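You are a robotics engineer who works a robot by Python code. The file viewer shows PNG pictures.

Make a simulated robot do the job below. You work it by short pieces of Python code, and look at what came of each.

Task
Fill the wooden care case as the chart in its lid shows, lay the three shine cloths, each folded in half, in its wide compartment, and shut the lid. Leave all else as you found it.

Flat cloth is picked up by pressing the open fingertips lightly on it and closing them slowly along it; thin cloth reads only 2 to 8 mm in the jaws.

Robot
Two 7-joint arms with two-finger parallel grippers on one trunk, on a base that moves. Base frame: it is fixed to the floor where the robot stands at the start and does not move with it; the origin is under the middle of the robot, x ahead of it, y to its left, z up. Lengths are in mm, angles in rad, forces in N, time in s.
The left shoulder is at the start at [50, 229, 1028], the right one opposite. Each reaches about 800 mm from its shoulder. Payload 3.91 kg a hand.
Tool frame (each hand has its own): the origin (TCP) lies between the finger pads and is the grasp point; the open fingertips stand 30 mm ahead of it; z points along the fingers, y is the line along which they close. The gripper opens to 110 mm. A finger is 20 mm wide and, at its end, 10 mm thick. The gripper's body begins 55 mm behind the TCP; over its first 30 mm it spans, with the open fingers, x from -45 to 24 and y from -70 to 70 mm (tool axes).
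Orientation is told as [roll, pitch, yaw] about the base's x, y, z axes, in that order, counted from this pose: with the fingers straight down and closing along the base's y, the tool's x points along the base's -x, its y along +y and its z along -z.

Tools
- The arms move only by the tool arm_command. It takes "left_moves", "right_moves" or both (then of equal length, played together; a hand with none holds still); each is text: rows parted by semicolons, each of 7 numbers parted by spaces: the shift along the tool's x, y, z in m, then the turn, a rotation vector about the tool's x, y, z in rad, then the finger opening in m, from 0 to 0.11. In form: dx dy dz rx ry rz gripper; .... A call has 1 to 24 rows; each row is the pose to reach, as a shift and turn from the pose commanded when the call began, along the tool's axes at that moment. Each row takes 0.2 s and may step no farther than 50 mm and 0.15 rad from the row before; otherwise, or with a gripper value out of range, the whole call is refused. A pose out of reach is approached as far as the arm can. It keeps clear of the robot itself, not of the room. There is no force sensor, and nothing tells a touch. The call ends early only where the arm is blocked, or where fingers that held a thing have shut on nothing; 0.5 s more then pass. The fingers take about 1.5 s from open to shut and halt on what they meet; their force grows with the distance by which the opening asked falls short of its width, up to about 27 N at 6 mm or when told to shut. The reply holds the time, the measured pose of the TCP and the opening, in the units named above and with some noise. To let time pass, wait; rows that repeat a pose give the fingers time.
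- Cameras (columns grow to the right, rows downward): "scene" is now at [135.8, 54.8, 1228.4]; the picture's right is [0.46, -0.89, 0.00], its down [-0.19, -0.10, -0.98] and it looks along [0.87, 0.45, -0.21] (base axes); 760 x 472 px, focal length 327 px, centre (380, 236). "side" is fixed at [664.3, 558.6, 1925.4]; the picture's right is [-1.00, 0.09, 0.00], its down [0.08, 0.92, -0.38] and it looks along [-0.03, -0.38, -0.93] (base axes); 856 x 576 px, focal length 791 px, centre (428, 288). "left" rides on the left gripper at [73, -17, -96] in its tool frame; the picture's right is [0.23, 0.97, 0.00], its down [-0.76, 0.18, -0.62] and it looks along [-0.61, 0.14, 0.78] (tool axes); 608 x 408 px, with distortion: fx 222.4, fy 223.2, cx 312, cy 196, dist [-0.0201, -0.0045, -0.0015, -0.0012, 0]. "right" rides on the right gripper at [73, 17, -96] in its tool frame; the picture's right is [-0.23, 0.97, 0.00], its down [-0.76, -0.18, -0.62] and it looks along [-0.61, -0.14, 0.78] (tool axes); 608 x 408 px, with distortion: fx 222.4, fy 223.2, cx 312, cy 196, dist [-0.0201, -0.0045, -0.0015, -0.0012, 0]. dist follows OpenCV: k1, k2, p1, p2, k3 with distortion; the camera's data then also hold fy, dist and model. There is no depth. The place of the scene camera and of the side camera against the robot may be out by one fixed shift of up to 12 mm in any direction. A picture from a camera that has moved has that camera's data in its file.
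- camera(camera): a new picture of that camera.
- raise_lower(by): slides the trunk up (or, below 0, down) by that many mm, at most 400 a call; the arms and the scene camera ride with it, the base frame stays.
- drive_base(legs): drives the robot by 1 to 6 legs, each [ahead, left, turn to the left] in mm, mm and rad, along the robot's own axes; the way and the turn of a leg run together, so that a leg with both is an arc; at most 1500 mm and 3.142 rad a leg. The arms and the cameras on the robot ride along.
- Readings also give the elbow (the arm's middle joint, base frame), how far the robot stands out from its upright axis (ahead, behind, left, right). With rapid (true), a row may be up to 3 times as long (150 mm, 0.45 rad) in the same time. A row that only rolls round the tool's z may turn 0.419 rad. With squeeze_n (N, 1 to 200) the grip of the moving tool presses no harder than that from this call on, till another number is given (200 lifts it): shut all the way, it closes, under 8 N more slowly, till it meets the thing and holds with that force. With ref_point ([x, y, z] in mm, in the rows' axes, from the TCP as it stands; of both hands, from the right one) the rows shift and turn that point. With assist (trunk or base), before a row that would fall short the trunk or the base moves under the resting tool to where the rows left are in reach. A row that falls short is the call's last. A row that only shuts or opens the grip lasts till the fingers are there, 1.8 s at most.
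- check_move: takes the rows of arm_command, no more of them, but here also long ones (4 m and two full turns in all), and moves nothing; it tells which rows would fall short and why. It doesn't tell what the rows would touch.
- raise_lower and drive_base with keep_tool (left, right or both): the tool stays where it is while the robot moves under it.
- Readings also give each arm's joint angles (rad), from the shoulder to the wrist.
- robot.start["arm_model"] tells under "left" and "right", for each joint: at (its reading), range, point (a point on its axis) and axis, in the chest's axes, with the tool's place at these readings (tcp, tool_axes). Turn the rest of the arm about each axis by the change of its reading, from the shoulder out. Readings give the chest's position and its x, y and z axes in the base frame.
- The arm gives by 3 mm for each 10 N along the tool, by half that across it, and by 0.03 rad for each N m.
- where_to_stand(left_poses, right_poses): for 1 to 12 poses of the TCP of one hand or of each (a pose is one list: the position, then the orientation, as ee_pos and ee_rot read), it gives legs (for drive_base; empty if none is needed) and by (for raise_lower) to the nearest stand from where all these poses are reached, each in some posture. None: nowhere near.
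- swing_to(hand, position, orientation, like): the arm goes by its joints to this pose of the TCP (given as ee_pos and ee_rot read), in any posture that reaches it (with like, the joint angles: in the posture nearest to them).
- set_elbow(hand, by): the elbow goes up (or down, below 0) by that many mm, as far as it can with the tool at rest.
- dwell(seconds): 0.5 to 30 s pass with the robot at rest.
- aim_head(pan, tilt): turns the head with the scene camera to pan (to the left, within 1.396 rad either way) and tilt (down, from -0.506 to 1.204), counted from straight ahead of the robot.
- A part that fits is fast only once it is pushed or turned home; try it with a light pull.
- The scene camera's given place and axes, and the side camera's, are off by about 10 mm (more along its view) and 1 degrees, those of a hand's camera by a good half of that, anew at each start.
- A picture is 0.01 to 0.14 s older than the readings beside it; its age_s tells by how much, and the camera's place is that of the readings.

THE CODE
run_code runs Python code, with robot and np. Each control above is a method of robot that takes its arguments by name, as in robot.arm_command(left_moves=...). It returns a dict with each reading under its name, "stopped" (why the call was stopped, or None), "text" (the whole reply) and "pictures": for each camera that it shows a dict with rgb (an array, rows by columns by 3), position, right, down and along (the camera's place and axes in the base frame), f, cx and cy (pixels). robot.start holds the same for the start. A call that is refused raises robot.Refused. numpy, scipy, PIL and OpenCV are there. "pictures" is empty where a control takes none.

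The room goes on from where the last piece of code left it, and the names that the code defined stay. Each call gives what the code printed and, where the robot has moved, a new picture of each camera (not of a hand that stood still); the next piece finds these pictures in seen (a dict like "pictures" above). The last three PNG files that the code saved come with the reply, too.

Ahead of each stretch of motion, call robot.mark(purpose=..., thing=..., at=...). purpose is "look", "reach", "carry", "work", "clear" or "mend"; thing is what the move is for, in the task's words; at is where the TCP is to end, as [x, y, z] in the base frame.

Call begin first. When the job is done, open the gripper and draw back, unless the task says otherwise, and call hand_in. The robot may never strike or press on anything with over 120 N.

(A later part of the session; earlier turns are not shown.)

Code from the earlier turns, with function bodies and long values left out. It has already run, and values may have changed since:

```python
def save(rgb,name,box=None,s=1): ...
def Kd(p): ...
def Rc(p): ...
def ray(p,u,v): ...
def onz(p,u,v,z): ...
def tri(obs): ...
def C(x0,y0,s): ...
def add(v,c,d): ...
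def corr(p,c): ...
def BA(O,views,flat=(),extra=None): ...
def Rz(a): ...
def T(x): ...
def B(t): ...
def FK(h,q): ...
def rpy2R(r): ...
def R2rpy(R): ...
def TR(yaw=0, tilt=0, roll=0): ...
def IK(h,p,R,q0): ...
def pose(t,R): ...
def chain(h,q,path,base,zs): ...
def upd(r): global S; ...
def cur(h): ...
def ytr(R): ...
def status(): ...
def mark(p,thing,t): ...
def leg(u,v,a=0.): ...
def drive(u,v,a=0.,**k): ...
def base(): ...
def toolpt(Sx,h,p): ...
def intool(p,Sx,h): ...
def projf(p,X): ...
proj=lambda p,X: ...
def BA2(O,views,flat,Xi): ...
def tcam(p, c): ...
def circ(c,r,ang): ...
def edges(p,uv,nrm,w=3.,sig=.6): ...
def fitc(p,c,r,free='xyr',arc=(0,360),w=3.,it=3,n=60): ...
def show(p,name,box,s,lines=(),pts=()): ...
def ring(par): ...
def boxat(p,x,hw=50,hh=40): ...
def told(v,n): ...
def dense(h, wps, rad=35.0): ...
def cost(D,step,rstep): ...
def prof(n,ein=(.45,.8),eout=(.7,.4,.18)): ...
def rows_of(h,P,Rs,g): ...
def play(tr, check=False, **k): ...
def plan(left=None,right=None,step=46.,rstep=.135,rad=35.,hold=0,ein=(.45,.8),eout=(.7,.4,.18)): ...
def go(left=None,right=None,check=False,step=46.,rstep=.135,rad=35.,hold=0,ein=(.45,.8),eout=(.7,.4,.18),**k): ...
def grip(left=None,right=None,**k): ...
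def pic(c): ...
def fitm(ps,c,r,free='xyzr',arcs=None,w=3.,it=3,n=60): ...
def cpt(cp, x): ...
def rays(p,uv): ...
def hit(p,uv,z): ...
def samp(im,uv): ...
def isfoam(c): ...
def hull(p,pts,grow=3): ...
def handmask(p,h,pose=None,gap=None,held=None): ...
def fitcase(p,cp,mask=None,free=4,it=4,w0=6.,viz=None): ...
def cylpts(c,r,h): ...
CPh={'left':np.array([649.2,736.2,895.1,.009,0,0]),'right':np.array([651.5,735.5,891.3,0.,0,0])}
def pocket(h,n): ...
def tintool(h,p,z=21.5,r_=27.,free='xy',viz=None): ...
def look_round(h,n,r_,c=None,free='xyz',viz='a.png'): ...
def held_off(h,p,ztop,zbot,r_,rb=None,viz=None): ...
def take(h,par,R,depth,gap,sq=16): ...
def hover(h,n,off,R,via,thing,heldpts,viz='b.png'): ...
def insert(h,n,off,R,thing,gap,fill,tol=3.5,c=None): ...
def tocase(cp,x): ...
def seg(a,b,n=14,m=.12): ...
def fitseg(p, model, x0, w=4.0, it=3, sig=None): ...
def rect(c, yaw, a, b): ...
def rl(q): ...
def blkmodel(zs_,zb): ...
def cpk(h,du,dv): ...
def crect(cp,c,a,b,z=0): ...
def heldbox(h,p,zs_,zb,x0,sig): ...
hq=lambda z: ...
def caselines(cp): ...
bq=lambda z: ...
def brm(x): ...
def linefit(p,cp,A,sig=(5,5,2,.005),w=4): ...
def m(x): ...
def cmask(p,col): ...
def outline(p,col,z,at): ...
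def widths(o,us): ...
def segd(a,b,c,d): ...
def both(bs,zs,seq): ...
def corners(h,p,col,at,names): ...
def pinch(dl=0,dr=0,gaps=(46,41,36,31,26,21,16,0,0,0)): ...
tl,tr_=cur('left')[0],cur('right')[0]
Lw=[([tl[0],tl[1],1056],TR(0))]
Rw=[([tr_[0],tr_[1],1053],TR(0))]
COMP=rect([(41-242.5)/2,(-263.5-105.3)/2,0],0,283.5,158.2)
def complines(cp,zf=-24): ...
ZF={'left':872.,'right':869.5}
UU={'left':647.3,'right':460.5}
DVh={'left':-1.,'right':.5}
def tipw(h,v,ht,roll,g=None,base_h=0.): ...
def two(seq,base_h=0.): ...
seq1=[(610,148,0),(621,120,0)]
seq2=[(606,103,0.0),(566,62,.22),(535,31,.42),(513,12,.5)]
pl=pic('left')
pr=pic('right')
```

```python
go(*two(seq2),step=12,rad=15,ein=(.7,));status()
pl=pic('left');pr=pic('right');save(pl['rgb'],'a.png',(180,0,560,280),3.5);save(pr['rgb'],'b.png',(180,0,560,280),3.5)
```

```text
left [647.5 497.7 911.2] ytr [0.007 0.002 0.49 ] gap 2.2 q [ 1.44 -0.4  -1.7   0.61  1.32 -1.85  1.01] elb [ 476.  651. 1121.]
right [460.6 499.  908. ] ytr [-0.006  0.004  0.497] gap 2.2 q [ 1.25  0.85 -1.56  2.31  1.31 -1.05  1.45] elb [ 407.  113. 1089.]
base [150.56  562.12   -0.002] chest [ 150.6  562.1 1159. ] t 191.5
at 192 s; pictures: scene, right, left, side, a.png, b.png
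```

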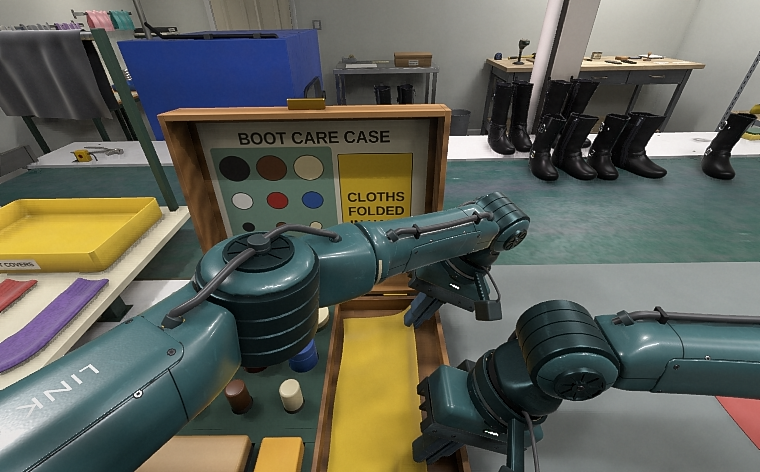

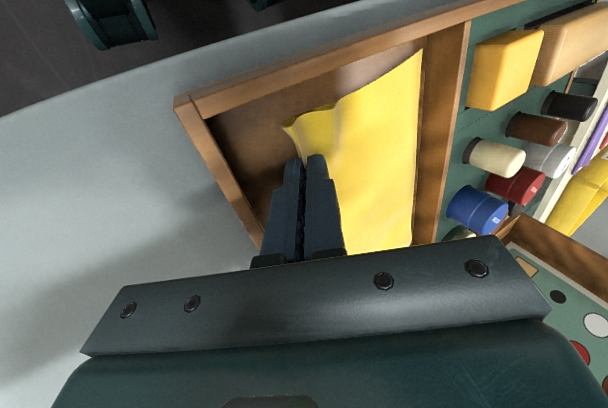

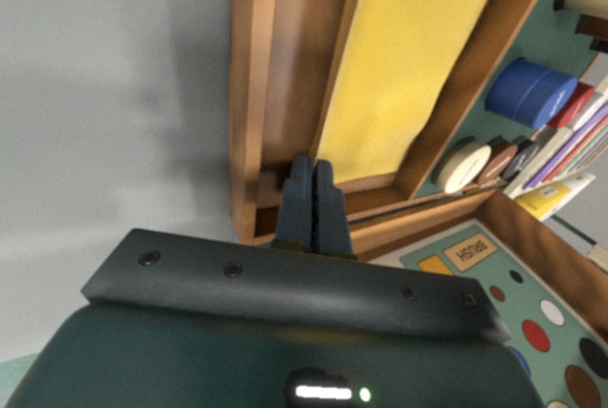

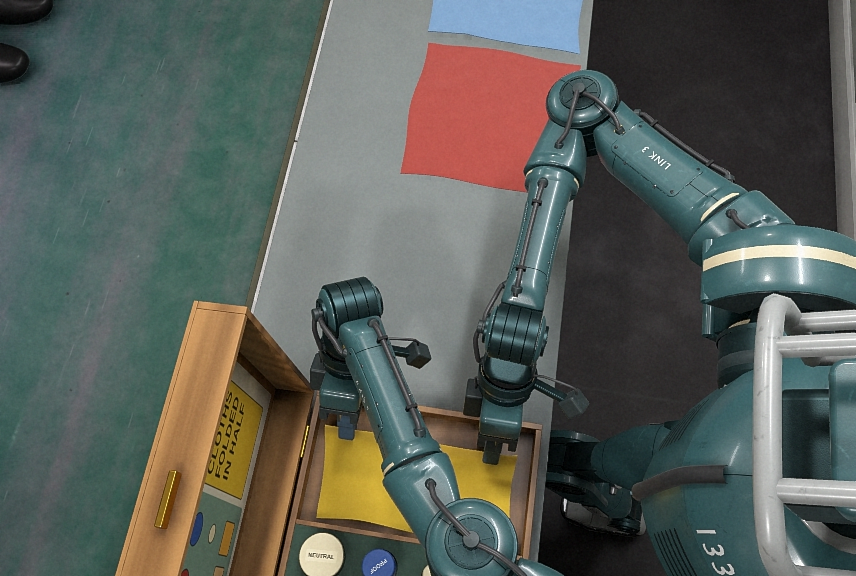

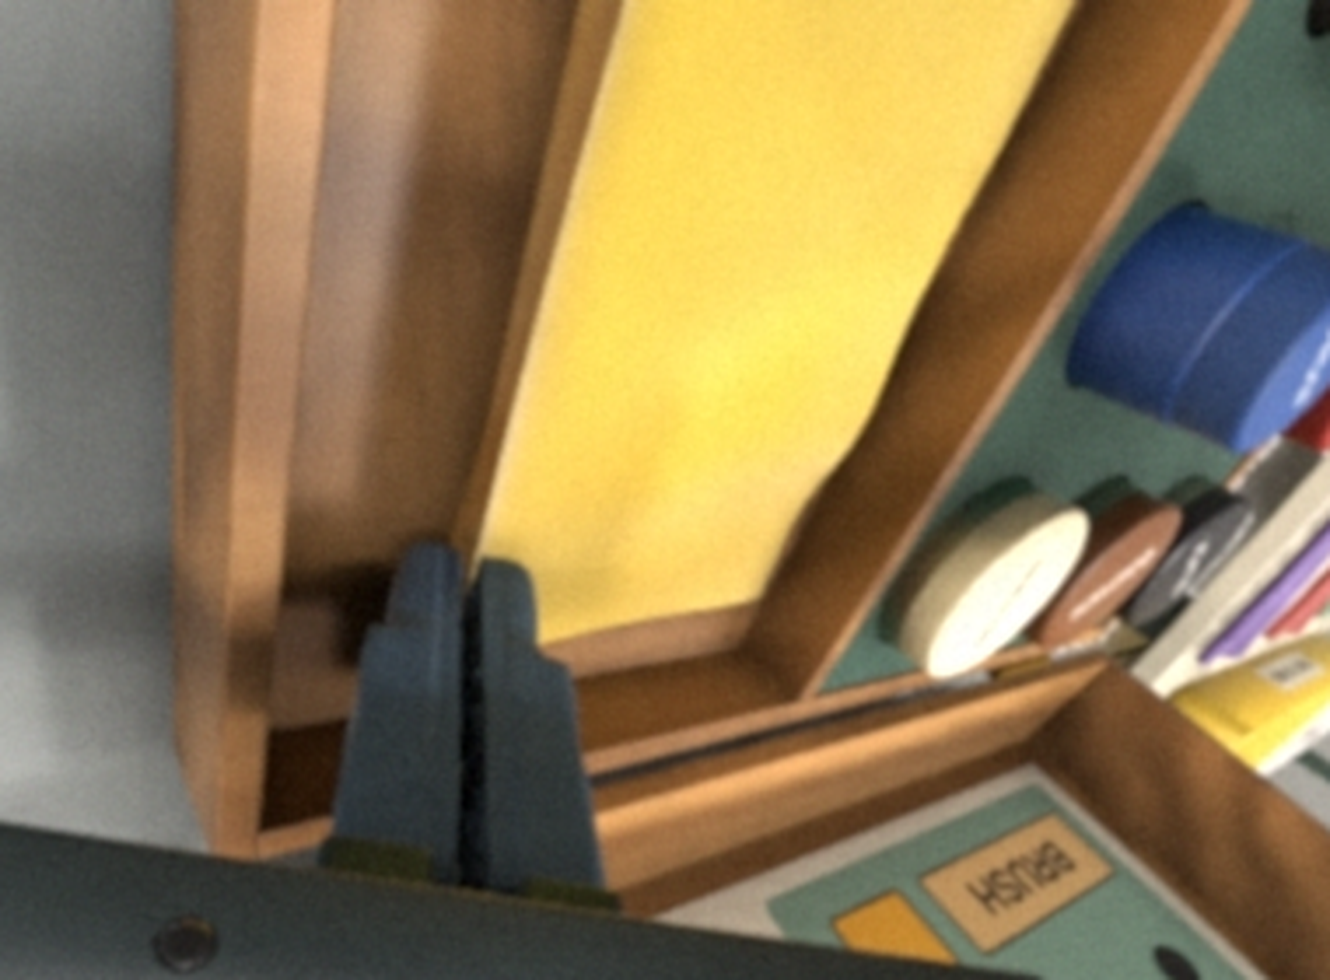

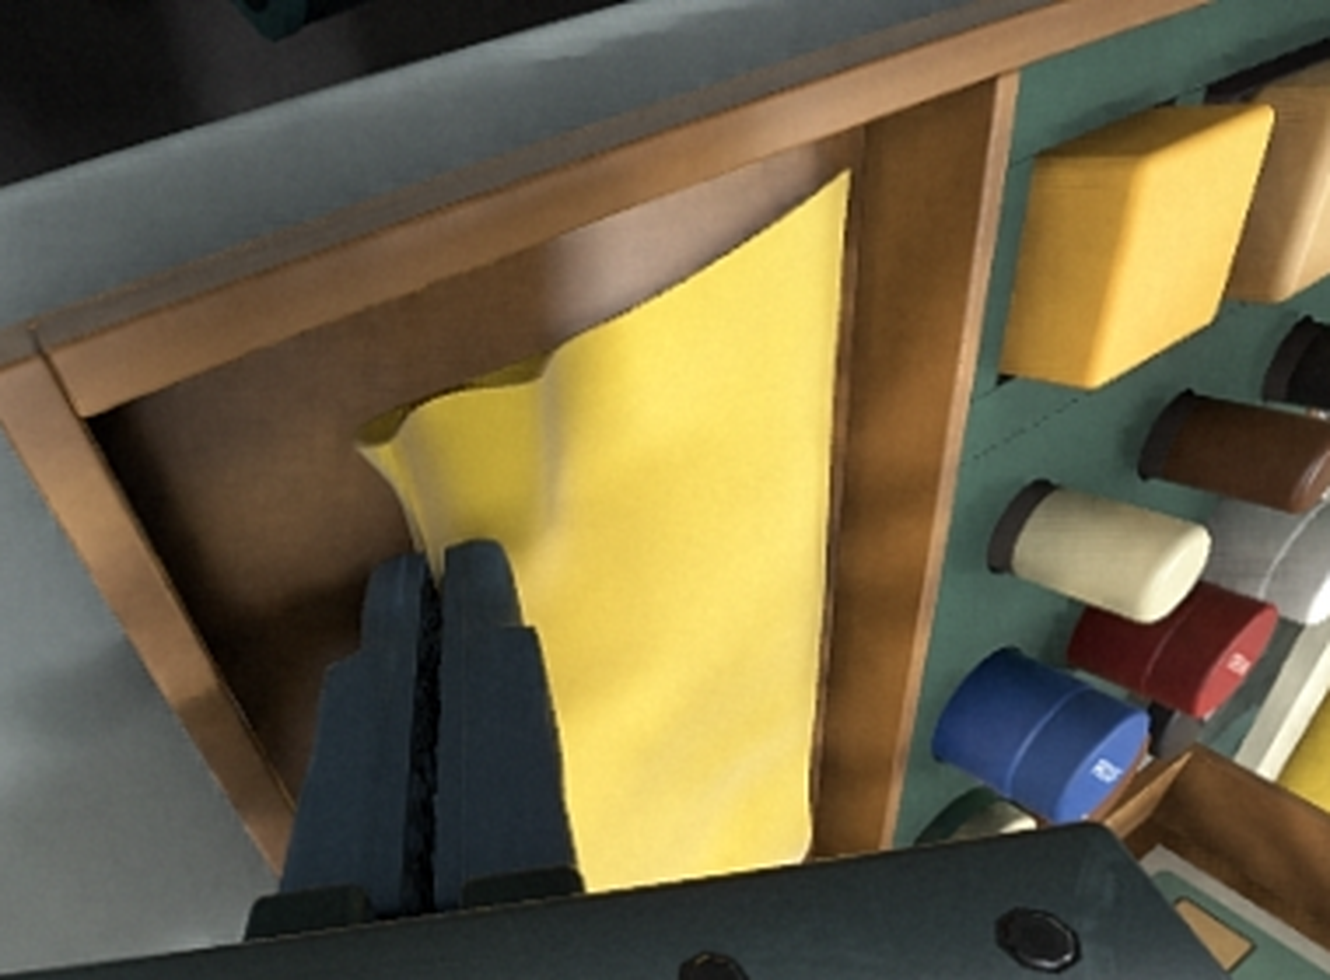

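```python
go(*two([(507.5,11,.43)]),step=6,ein=(),eout=())
mark('clear','yellow cloth',tipw('right',500,95,0)[0])
grip(15,15)
go(*two([(496,40,.4,15),(505,95,0.1,20)]),step=20,rad=20);status()
pl=pic('left');pr=pic('right');save(pl['rgb'],'a.png',(180,0,560,280),3.5);save(pr['rgb'],'b.png',(180,0,560,280),3.5)
```

```text
left [647.6 500.7 997.1] ytr [-0.004  0.001  0.1  ] gap 18.0 q [ 1.54 -0.08 -1.42  1.08  1.42 -1.78  1.14] elb [ 508.  746. 1152.]
right [460.6 502.5 994.1] ytr [ 0.001 -0.     0.098] gap 19.2 q [ 1.57  0.56 -1.48  2.24  1.62 -1.55  1.68] elb [ 473.  185. 1161.]
base [150.514 561.901  -0.002] chest [ 150.5  561.9 1158.9] t 194.6
at 195 s; pictures: scene, right, left, side, a.png, b.png
```

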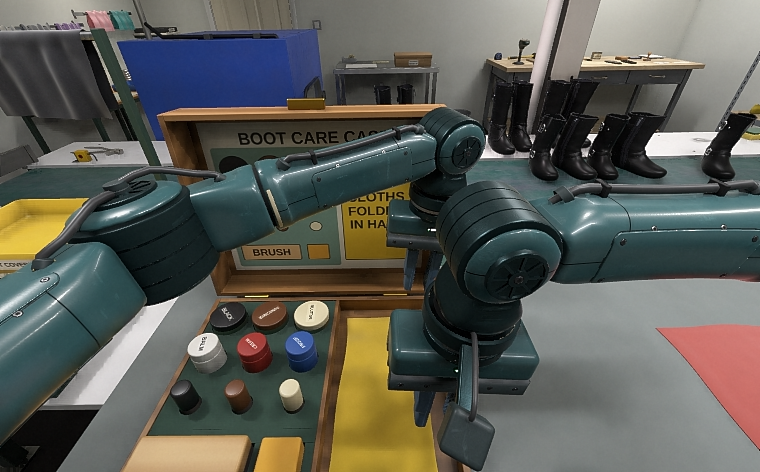

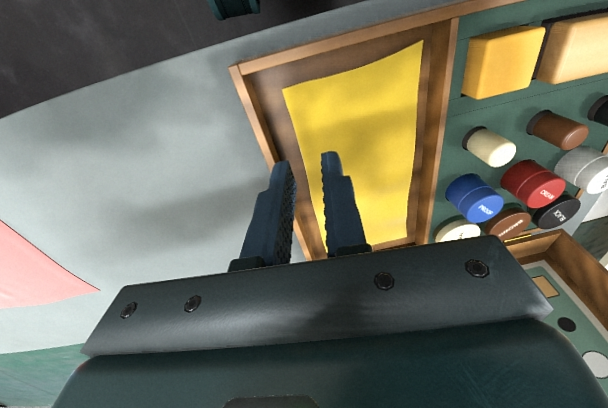

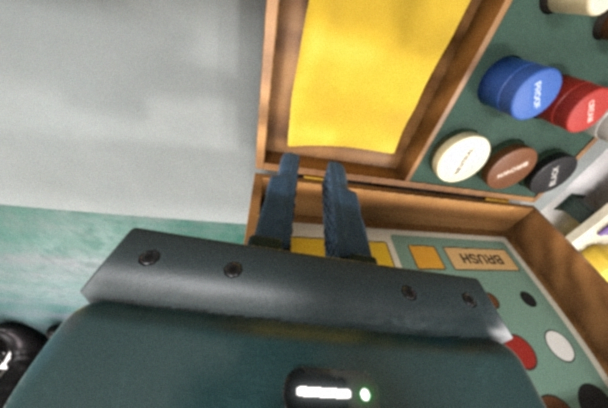

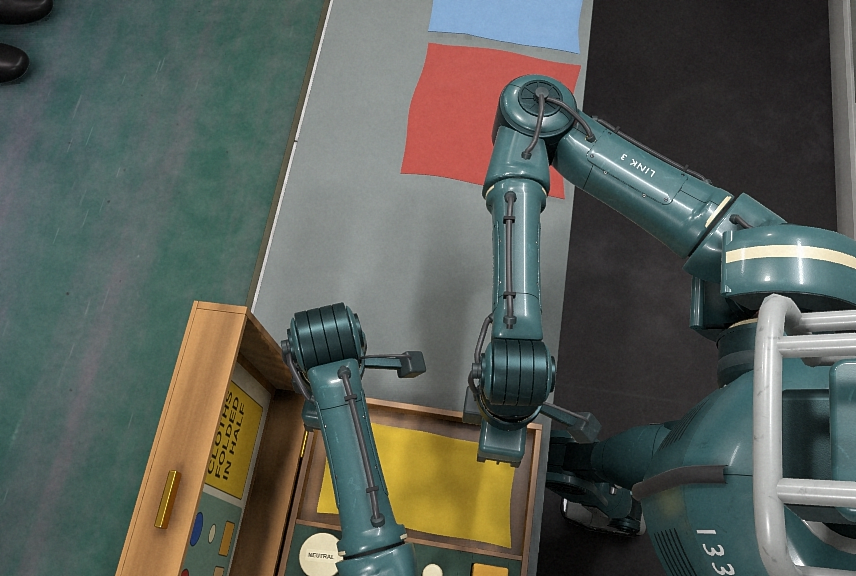

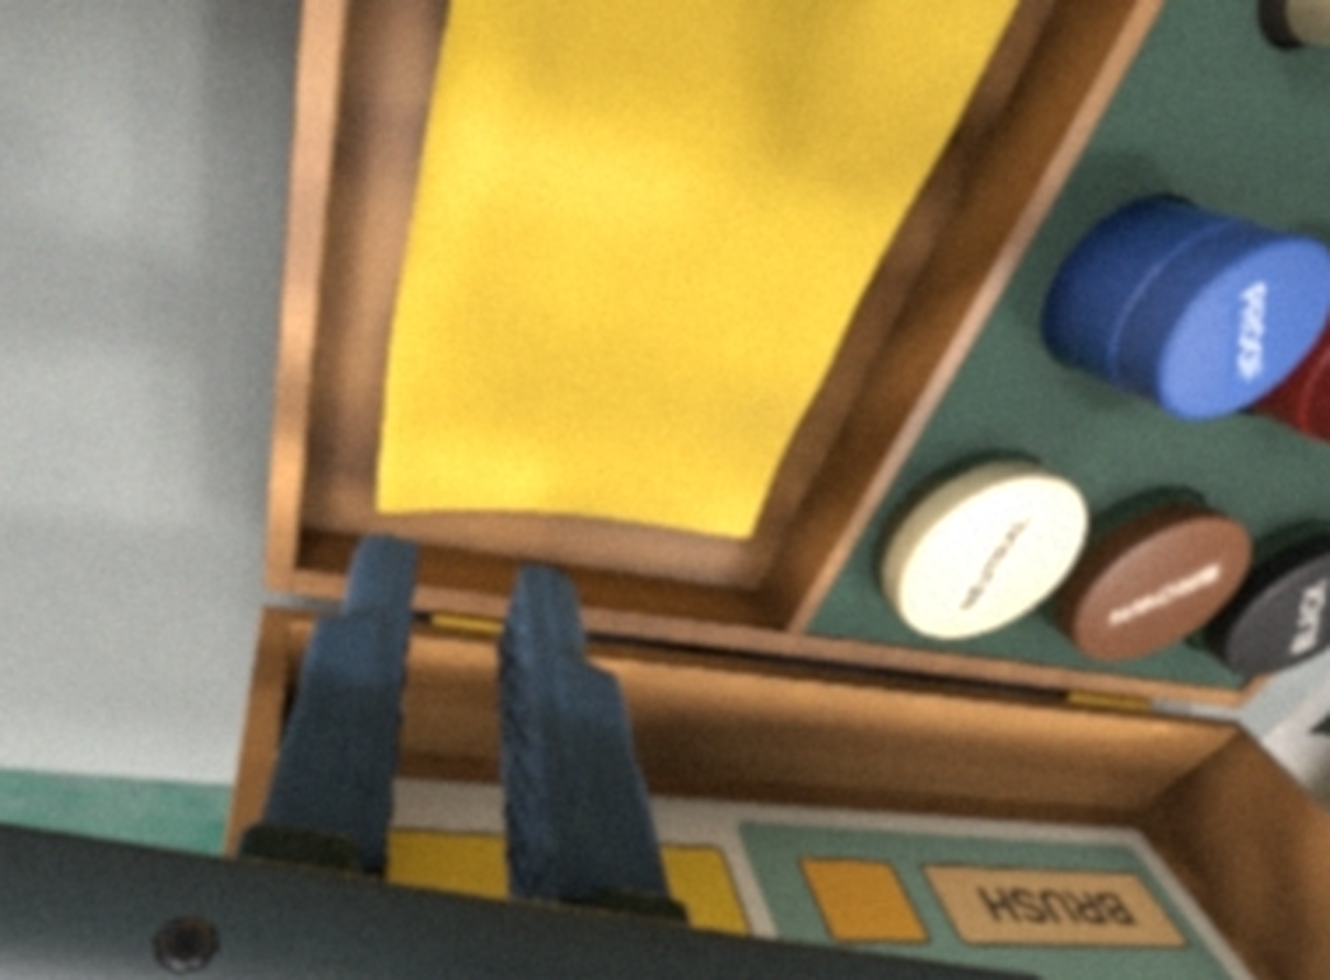

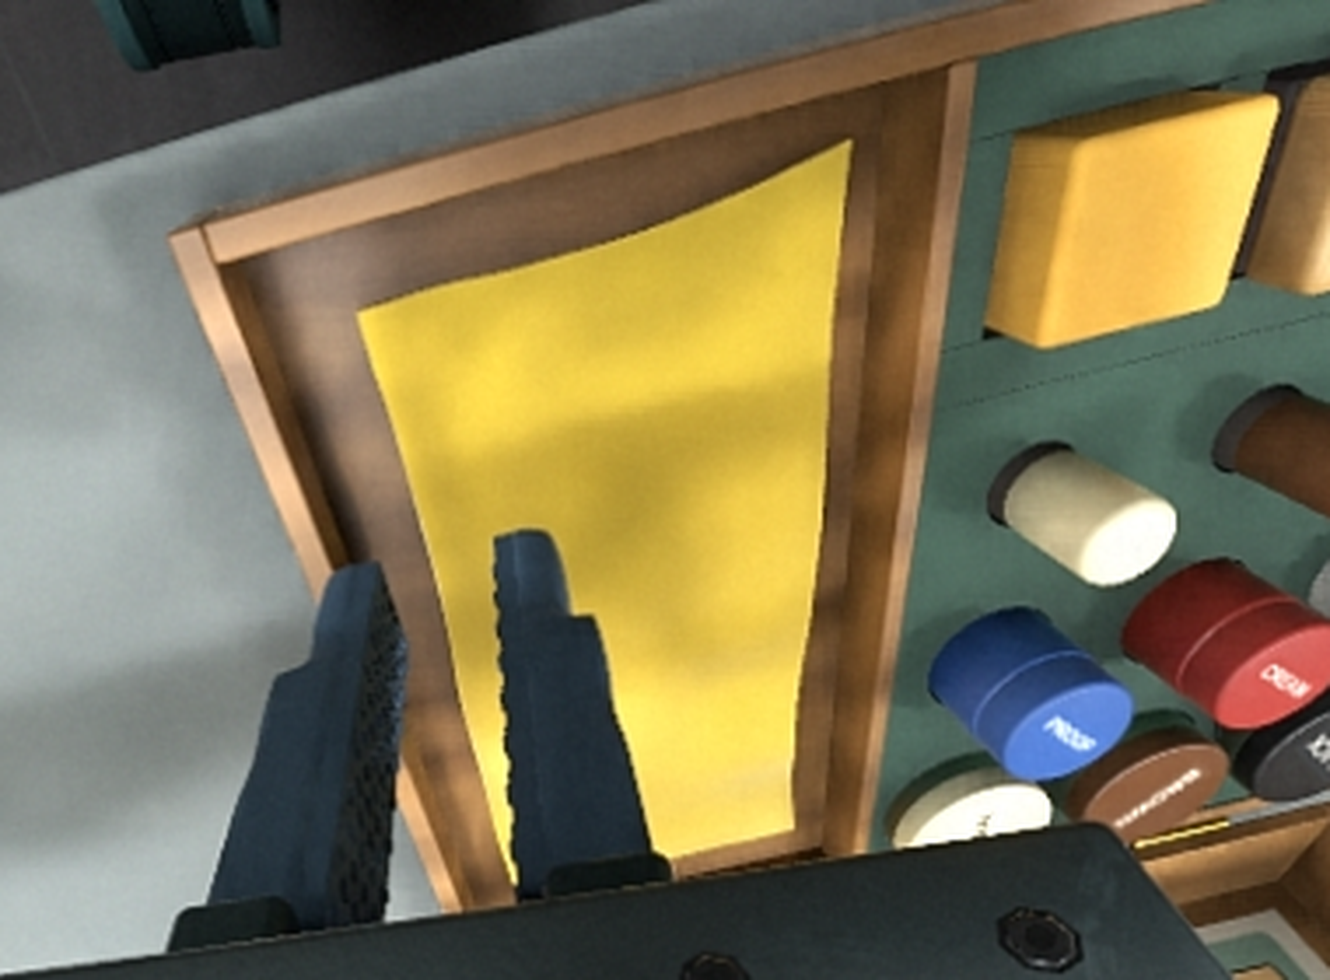

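```python
o=outline(pr,'Y',872,(450,580));widths(o,[430,440,460,500,550,600,640,660])
o=outline(pl,'Y',874,(640,560));widths(o,[580,600,640,660,670]);print(o[:,0].max())
ps=pic('side');o=outline(ps,'Y',872,(500,560));widths(o,[430,440,460,500,550]);print(o[:,0].min())
save(ps['rgb'],'a.png',(290,390,560,576),5)
save(pr['rgb'],'b.png',(360,25,460,165),9)
```

```text
u 430 v 496.6 621.5 mid 559.0 w 125.0
  u 440 v 496.1 620.5 mid 558.3 w 124.4
  u 460 v 497.1 619.7 mid 558.4 w 122.6
  u 500 v 497.2 619.1 mid 558.1 w 121.9
  u 550 v 493.6 618.4 mid 556.0 w 124.8
  u 600 v 492.5 614.3 mid 553.4 w 121.8
  u 640 v 490.9 613.0 mid 551.9 w 122.0
  u 660 v 491.2 615.2 mid 553.2 w 123.9
  u 580 v 491.2 613.6 mid 552.4 w 122.4
  u 600 v 491.4 613.2 mid 552.3 w 121.9
  u 640 v 490.6 612.1 mid 551.4 w 121.5
  u 660 v 491.9 614.1 mid 553.0 w 122.2
  u 670 v 493.2 612.9 mid 553.0 w 119.7
678.687975767575
  u 430 v 521.1 621.3 mid 571.2 w 100.2
  u 440 v 517.4 620.4 mid 568.9 w 103.0
  u 460 v 516.7 620.0 mid 568.3 w 103.3
  u 500 v 496.5 620.5 mid 558.5 w 124.0
  u 550 v 493.8 619.2 mid 556.5 w 125.4
422.0572004747677
at 195 s; pictures: a.png, b.png
```

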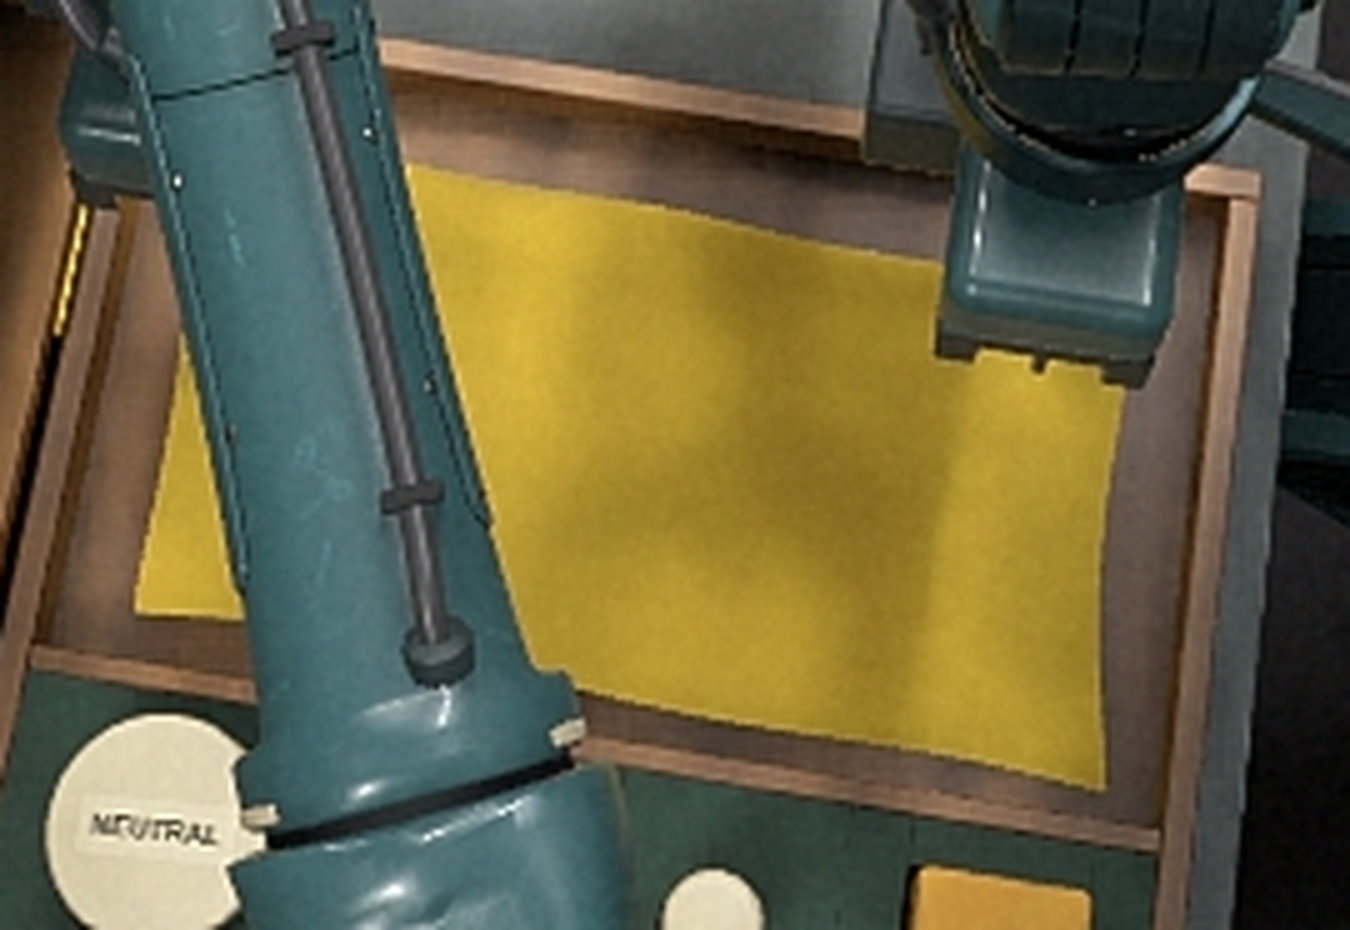

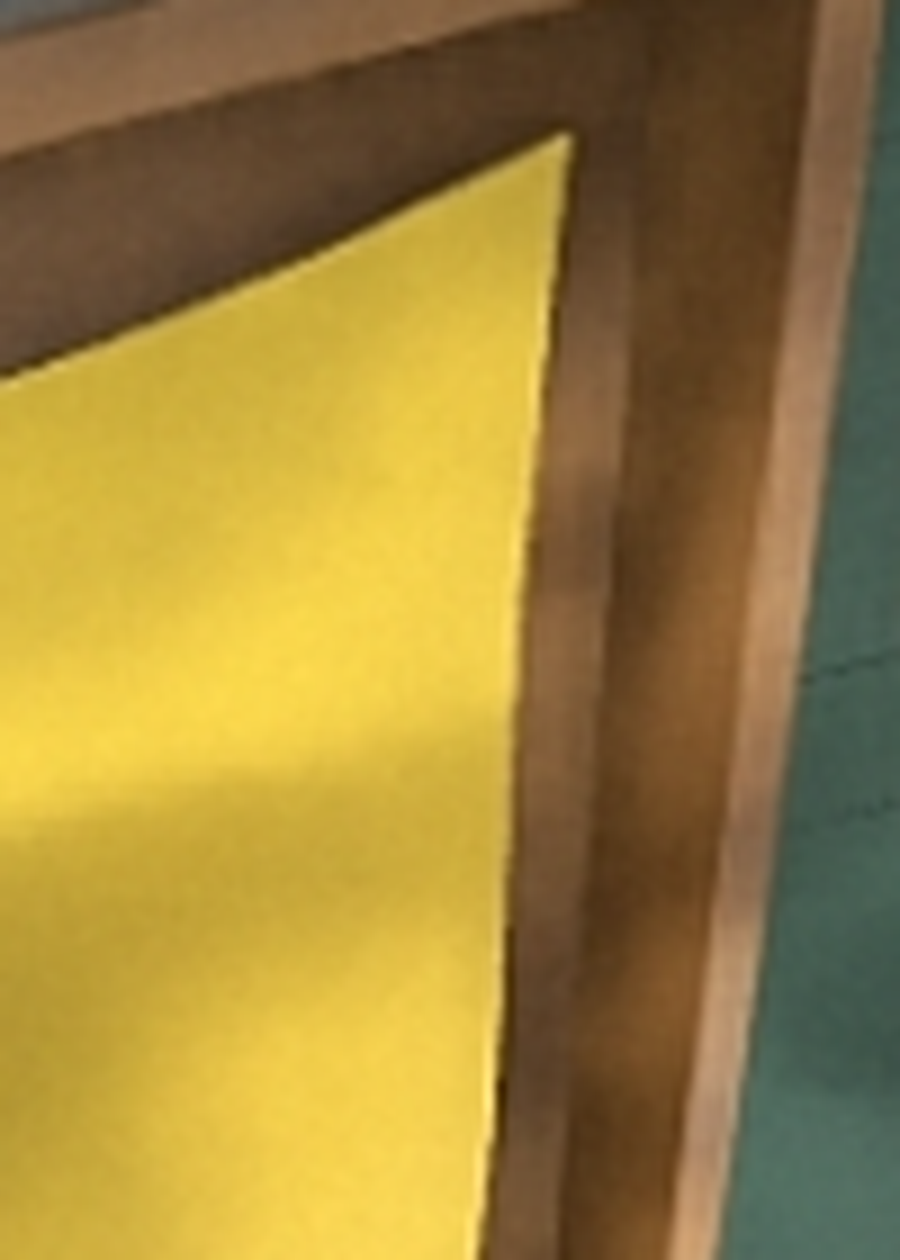

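```python
mark('reach','red cloth',[438,-16,894])
drive(150,20);status()
pl=pic('left');pr=pic('right')
ZT={'left':863.5,'right':862.}
ol=corners('left',pl,'R',(570,-18),['Rfl','Rfr']);widths(ol,[615,627])
orr=corners('right',pr,'R',(425,10),['Rnl','Rnr']);widths(orr,[420,437])
```

```text
left [647.  -40.3 996.8] ytr [-0.002  0.001  0.101] gap 18.0 q [ 1.54 -0.08 -1.42  1.08  1.42 -1.78  1.14] elb [ 508.  204. 1152.]
right [460.3 -39.2 994.3] ytr [ 0.003 -0.     0.098] gap 19.2 q [ 1.57  0.56 -1.48  2.24  1.62 -1.54  1.68] elb [ 473. -357. 1161.]
base [149.639  20.043  -0.   ] chest [ 149.6   20.  1158.8] t 199.9
left corners [[651.4, 100.7, 864.5], [649.9, -146.7, 864.5]] mid [650.6 -23.  864.5] scaled [651.7 -22.4 861.6] model [652.8 -21.3 862.2]
  u 615 v -147.0 98.3 mid -24.4 w 245.3
  u 627 v -146.4 99.3 mid -23.6 w 245.7
right corners [[404.7, 112.4, 863.0], [399.7, -137.4, 863.0]] mid [402.2 -12.5 863. ] scaled [402.2 -12.5 863. ] model [399.6 -15.1 862.3]
  u 420 v -137.3 110.3 mid -13.5 w 247.6
  u 437 v -137.9 108.8 mid -14.6 w 246.7
at 200 s; pictures: scene, right, left, side
```

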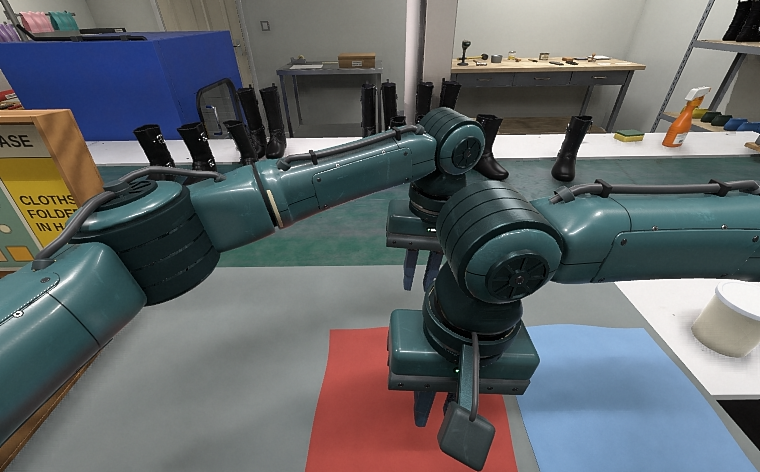

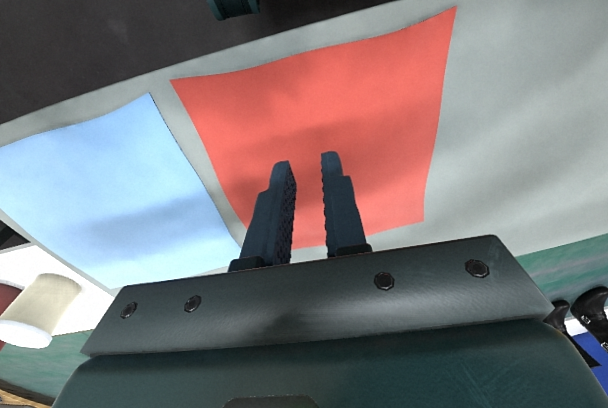

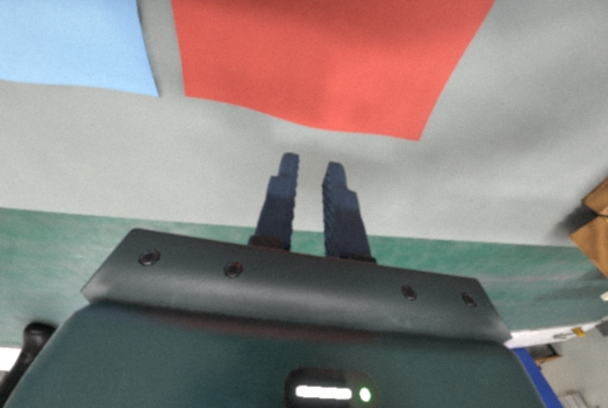

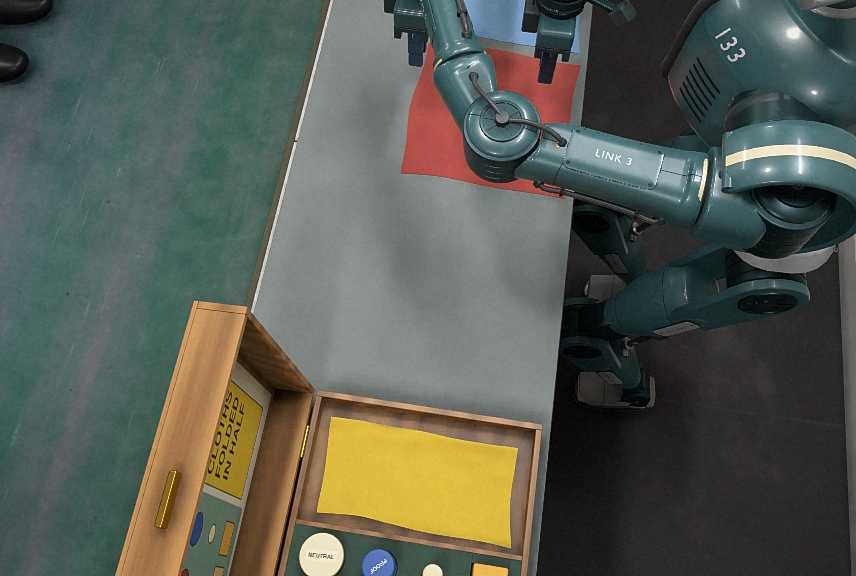

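```python
tl=np.array([626.5,-22.9,895.5]);tr_=np.array([440,-13.1,892.8])
go([(tl+[0,0,40],TR(0),46),(tl,)],[(tr_+[0,0,40],TR(0),46),(tr_,)],step=24,rad=15,eout=(.7,.45,.25,.12));status()
dl,dr=cur('left')[0][2]-tl[2],cur('right')[0][2]-tr_[2];print(dl,dr)
if min(dl,dr)>.8:
    mark('work','red cloth',cur('right')[0])
    pinch(max(dl-1.8,0),max(dr-1.8,0),gaps=(41,36,31,26,21,16,0,0));status()
    pl=pic('left');pr=pic('right')
```

```text
left off by [ 0.4 -0.4  2. ]
right off by [ 0.3 -0.2  2. ]
left [626.9 -23.3 897.5] ytr [-0.     0.002 -0.003] gap 45.4 q [ 1.33  0.07 -1.46  1.3   1.31 -1.59  1.21] elb [ 501.  251. 1086.]
right [440.3 -13.3 894.8] ytr [ 0.003 -0.001  0.003] gap 45.6 q [ 1.41  0.39 -1.7   2.17  1.35 -1.5   1.8 ] elb [ 490. -309. 1110.]
base [149.064  19.478  -0.   ] chest [ 149.1   19.5 1159. ] t 201.8
2.0 2.0
left [625.9 -24.8 897.3] ytr [-0.002 -0.002 -0.004] gap 8.9 q [ 1.34  0.07 -1.48  1.29  1.33 -1.58  1.21] elb [ 503.  249. 1090.]
right [440.5 -12.9 894.8] ytr [0.003 0.002 0.   ] gap 2.2 q [ 1.41  0.39 -1.7   2.17  1.34 -1.5   1.8 ] elb [ 490. -308. 1110.]
base [149.064  19.478  -0.   ] chest [ 149.1   19.5 1159.3] t 209.7
at 210 s; pictures: scene, right, left, side
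```

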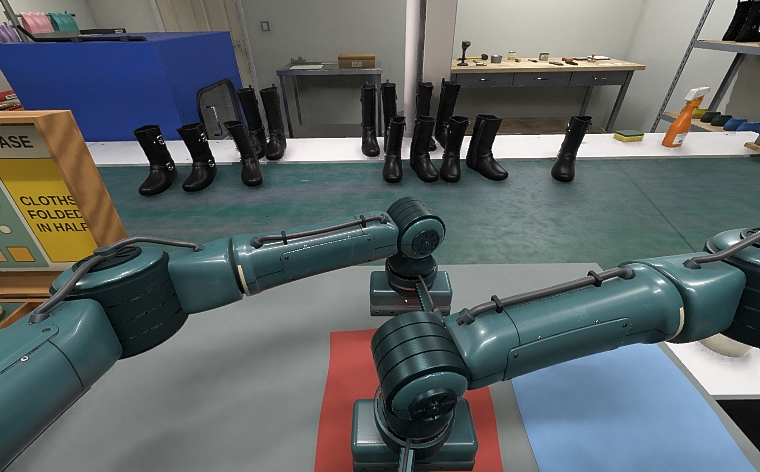

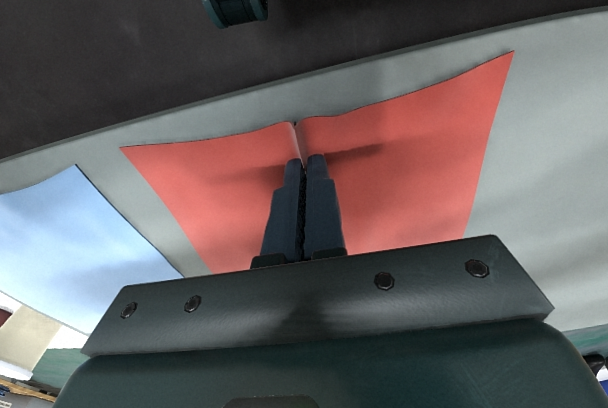

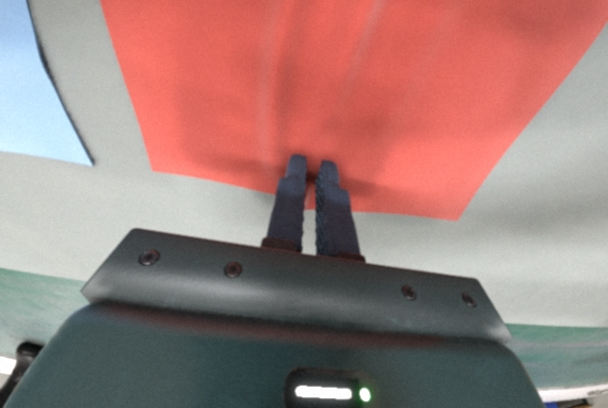

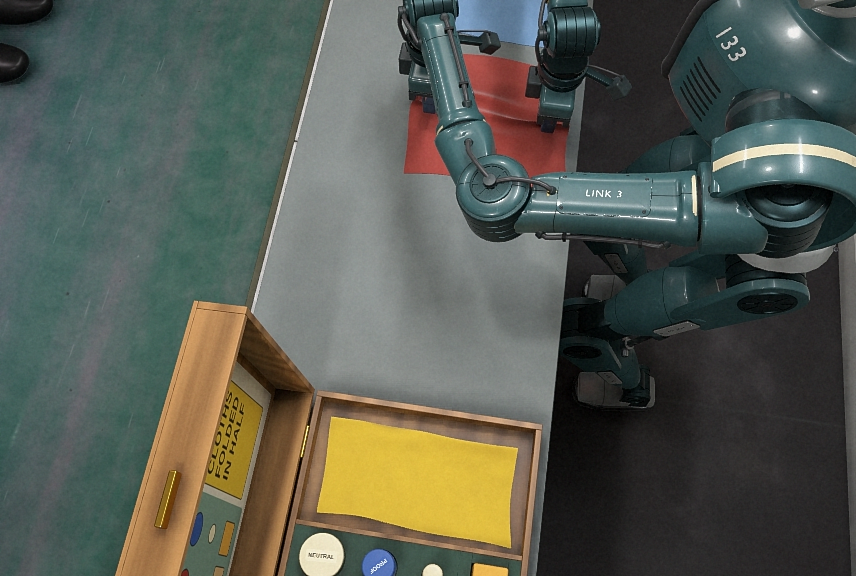

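```python
pl=pic('left');save(pl['rgb'],'a.png',(230,90,400,240),8);status()
print(hit(pl,[[150.5,171],[460,220]],865),cur('left')[0]);print(hit(pr,[[119.5,148],[514,50.5]],864),cur('right')[0])
ps=pic('side');save(ps['rgb'],'b.png',(385,20,600,200),6)
save(pl['rgb'],'c.png',(80,0,608,240),3)
```

```text
left [625.9 -24.8 897.3] ytr [-0.002 -0.002 -0.004] gap 8.9 q [ 1.34  0.07 -1.48  1.29  1.33 -1.58  1.21] elb [ 503.  249. 1090.]
right [440.5 -12.9 894.8] ytr [0.003 0.002 0.   ] gap 2.2 q [ 1.41  0.39 -1.7   2.17  1.34 -1.5   1.8 ] elb [ 490. -308. 1110.]
base [149.064  19.478  -0.   ] chest [ 149.1   19.5 1159.3] t 209.7
[[ 652.323 -131.534  865.   ]
 [ 646.147  102.639  865.   ]] [625.852 -24.838 897.3  ]
[[ 399.735 -120.963  864.   ]
 [ 398.183   96.283  864.   ]] [440.481 -12.941 894.8  ]
at 210 s; pictures: a.png, b.png, c.png
```

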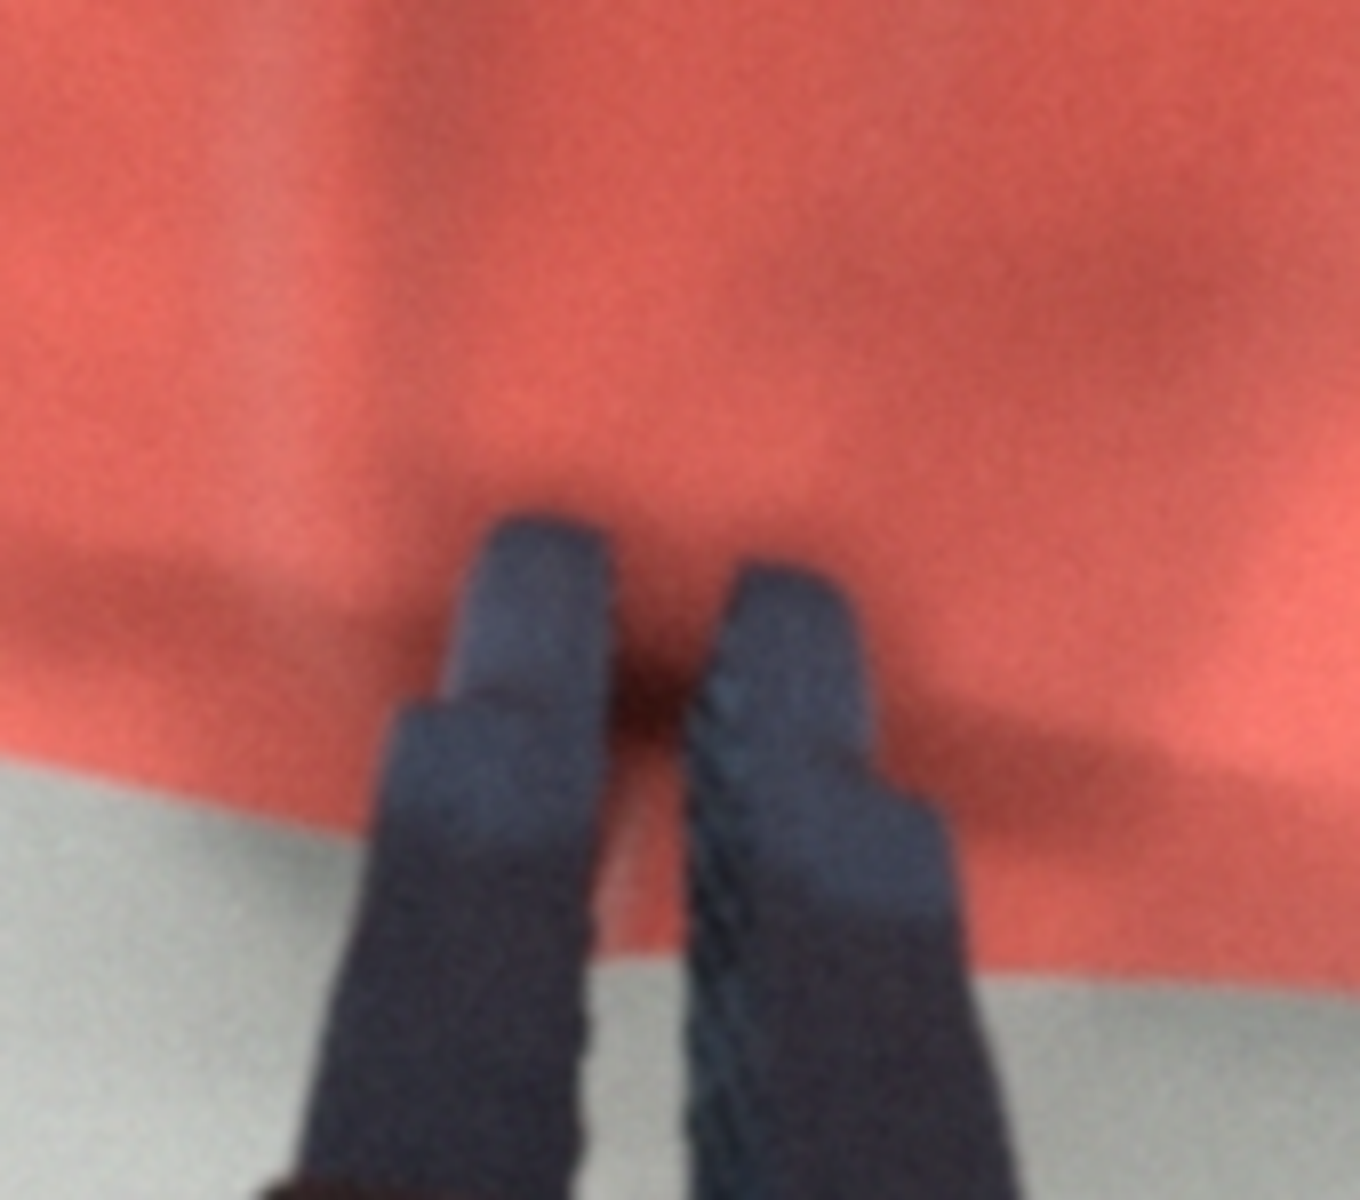

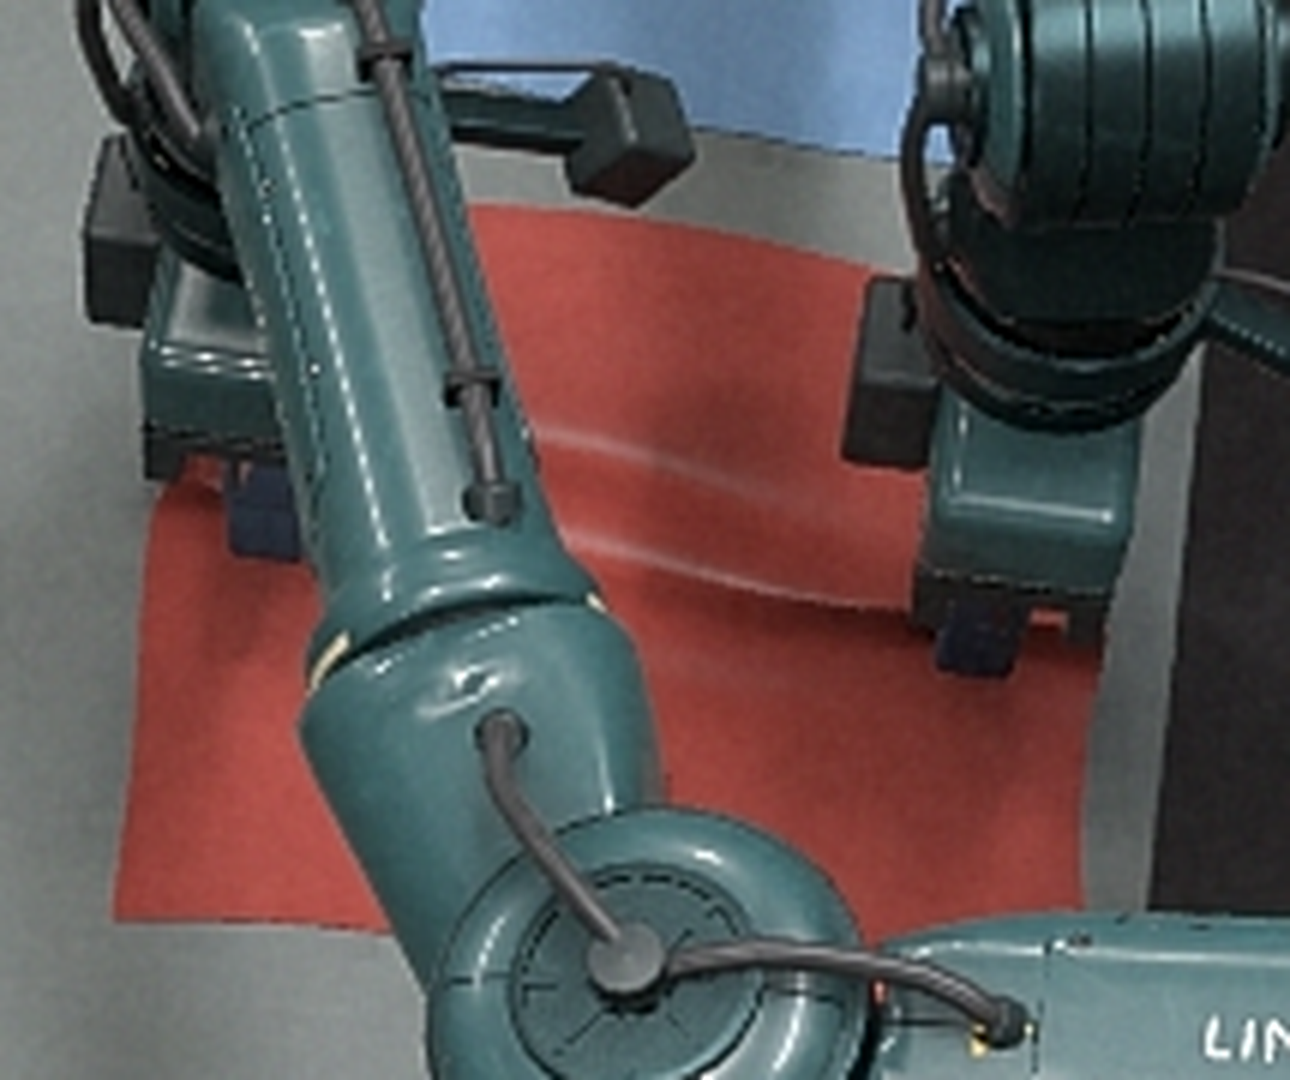

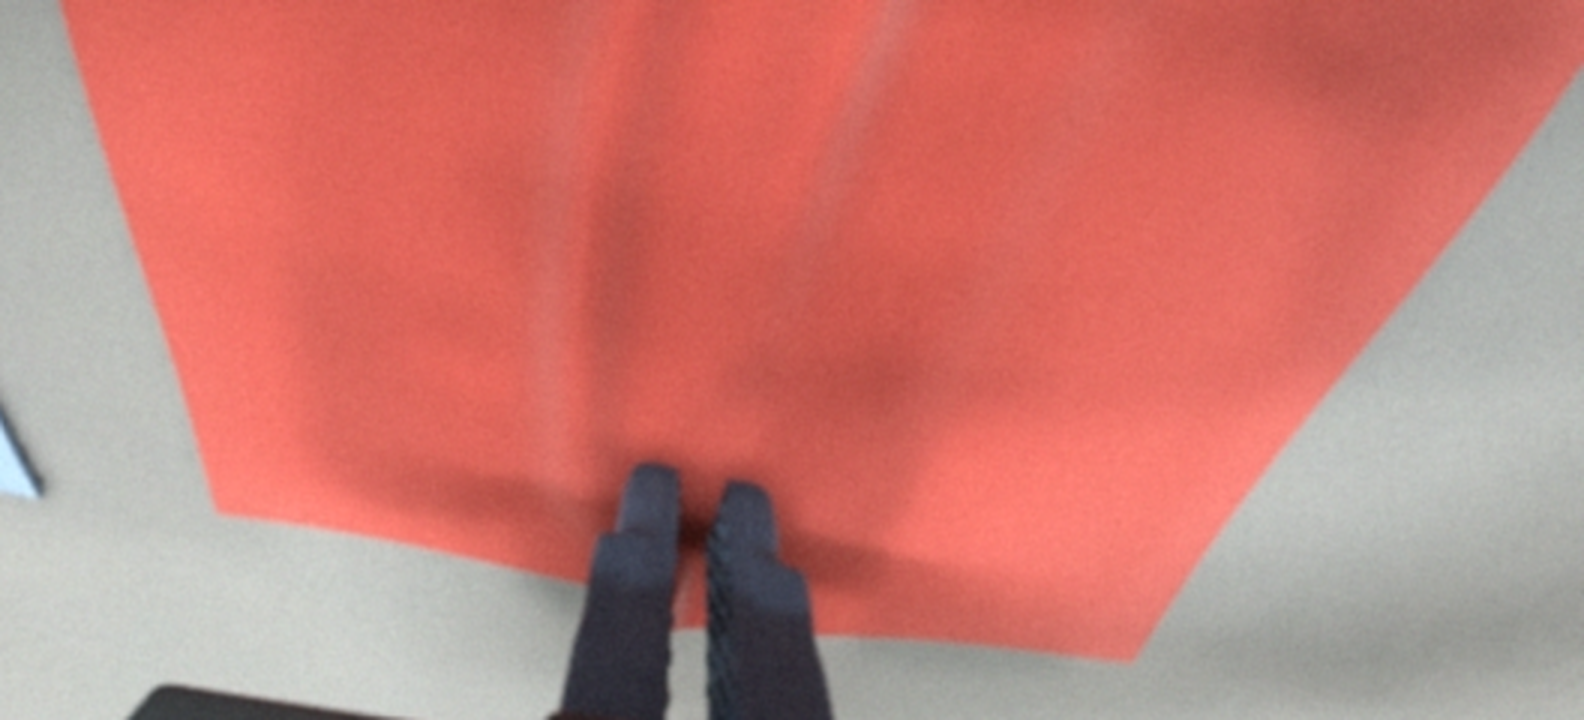

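```python
mark('mend','red cloth',[627,-20,915])
t=cur('left')[0]
go(left=[(t+[0,0,9],TR(0),0),([627,-20,918],TR(0),52)],step=12,rad=2,hold=1);status()
pl=pic('left');save(pl['rgb'],'c.png',(80,0,608,240),3)
ps=pic('side');save(ps['rgb'],'b.png',(385,20,600,200),6)
o=outline(pl,'R',865,(570,30));widths(o,[560,580,600,627,640])
```

```text
left off by [ 0.9  1.7 -1.7]
left [627.9 -18.3 916.3] ytr [ 0.     0.007 -0.   ] gap 52.3 q [ 1.36  0.09 -1.46  1.32  1.34 -1.61  1.22] elb [ 504.  256. 1098.]
right [440.6 -12.9 894.8] ytr [ 0.003 -0.     0.   ] gap 2.2 q [ 1.41  0.39 -1.7   2.17  1.34 -1.5   1.8 ] elb [ 490. -308. 1110.]
base [149.451  19.58   -0.   ] chest [ 149.5   19.6 1159.2] t 211.4
  u 560 v -124.3 94.9 mid -14.7 w 219.2
  u 580 v -132.8 94.4 mid -19.2 w 227.3
  u 600 v -130.8 95.3 mid -17.8 w 226.1
  u 627 v -127.9 98.5 mid -14.7 w 226.4
  u 640 v -127.6 100.6 mid -13.5 w 228.2
at 211 s; pictures: scene, left, side, c.png, b.png
```

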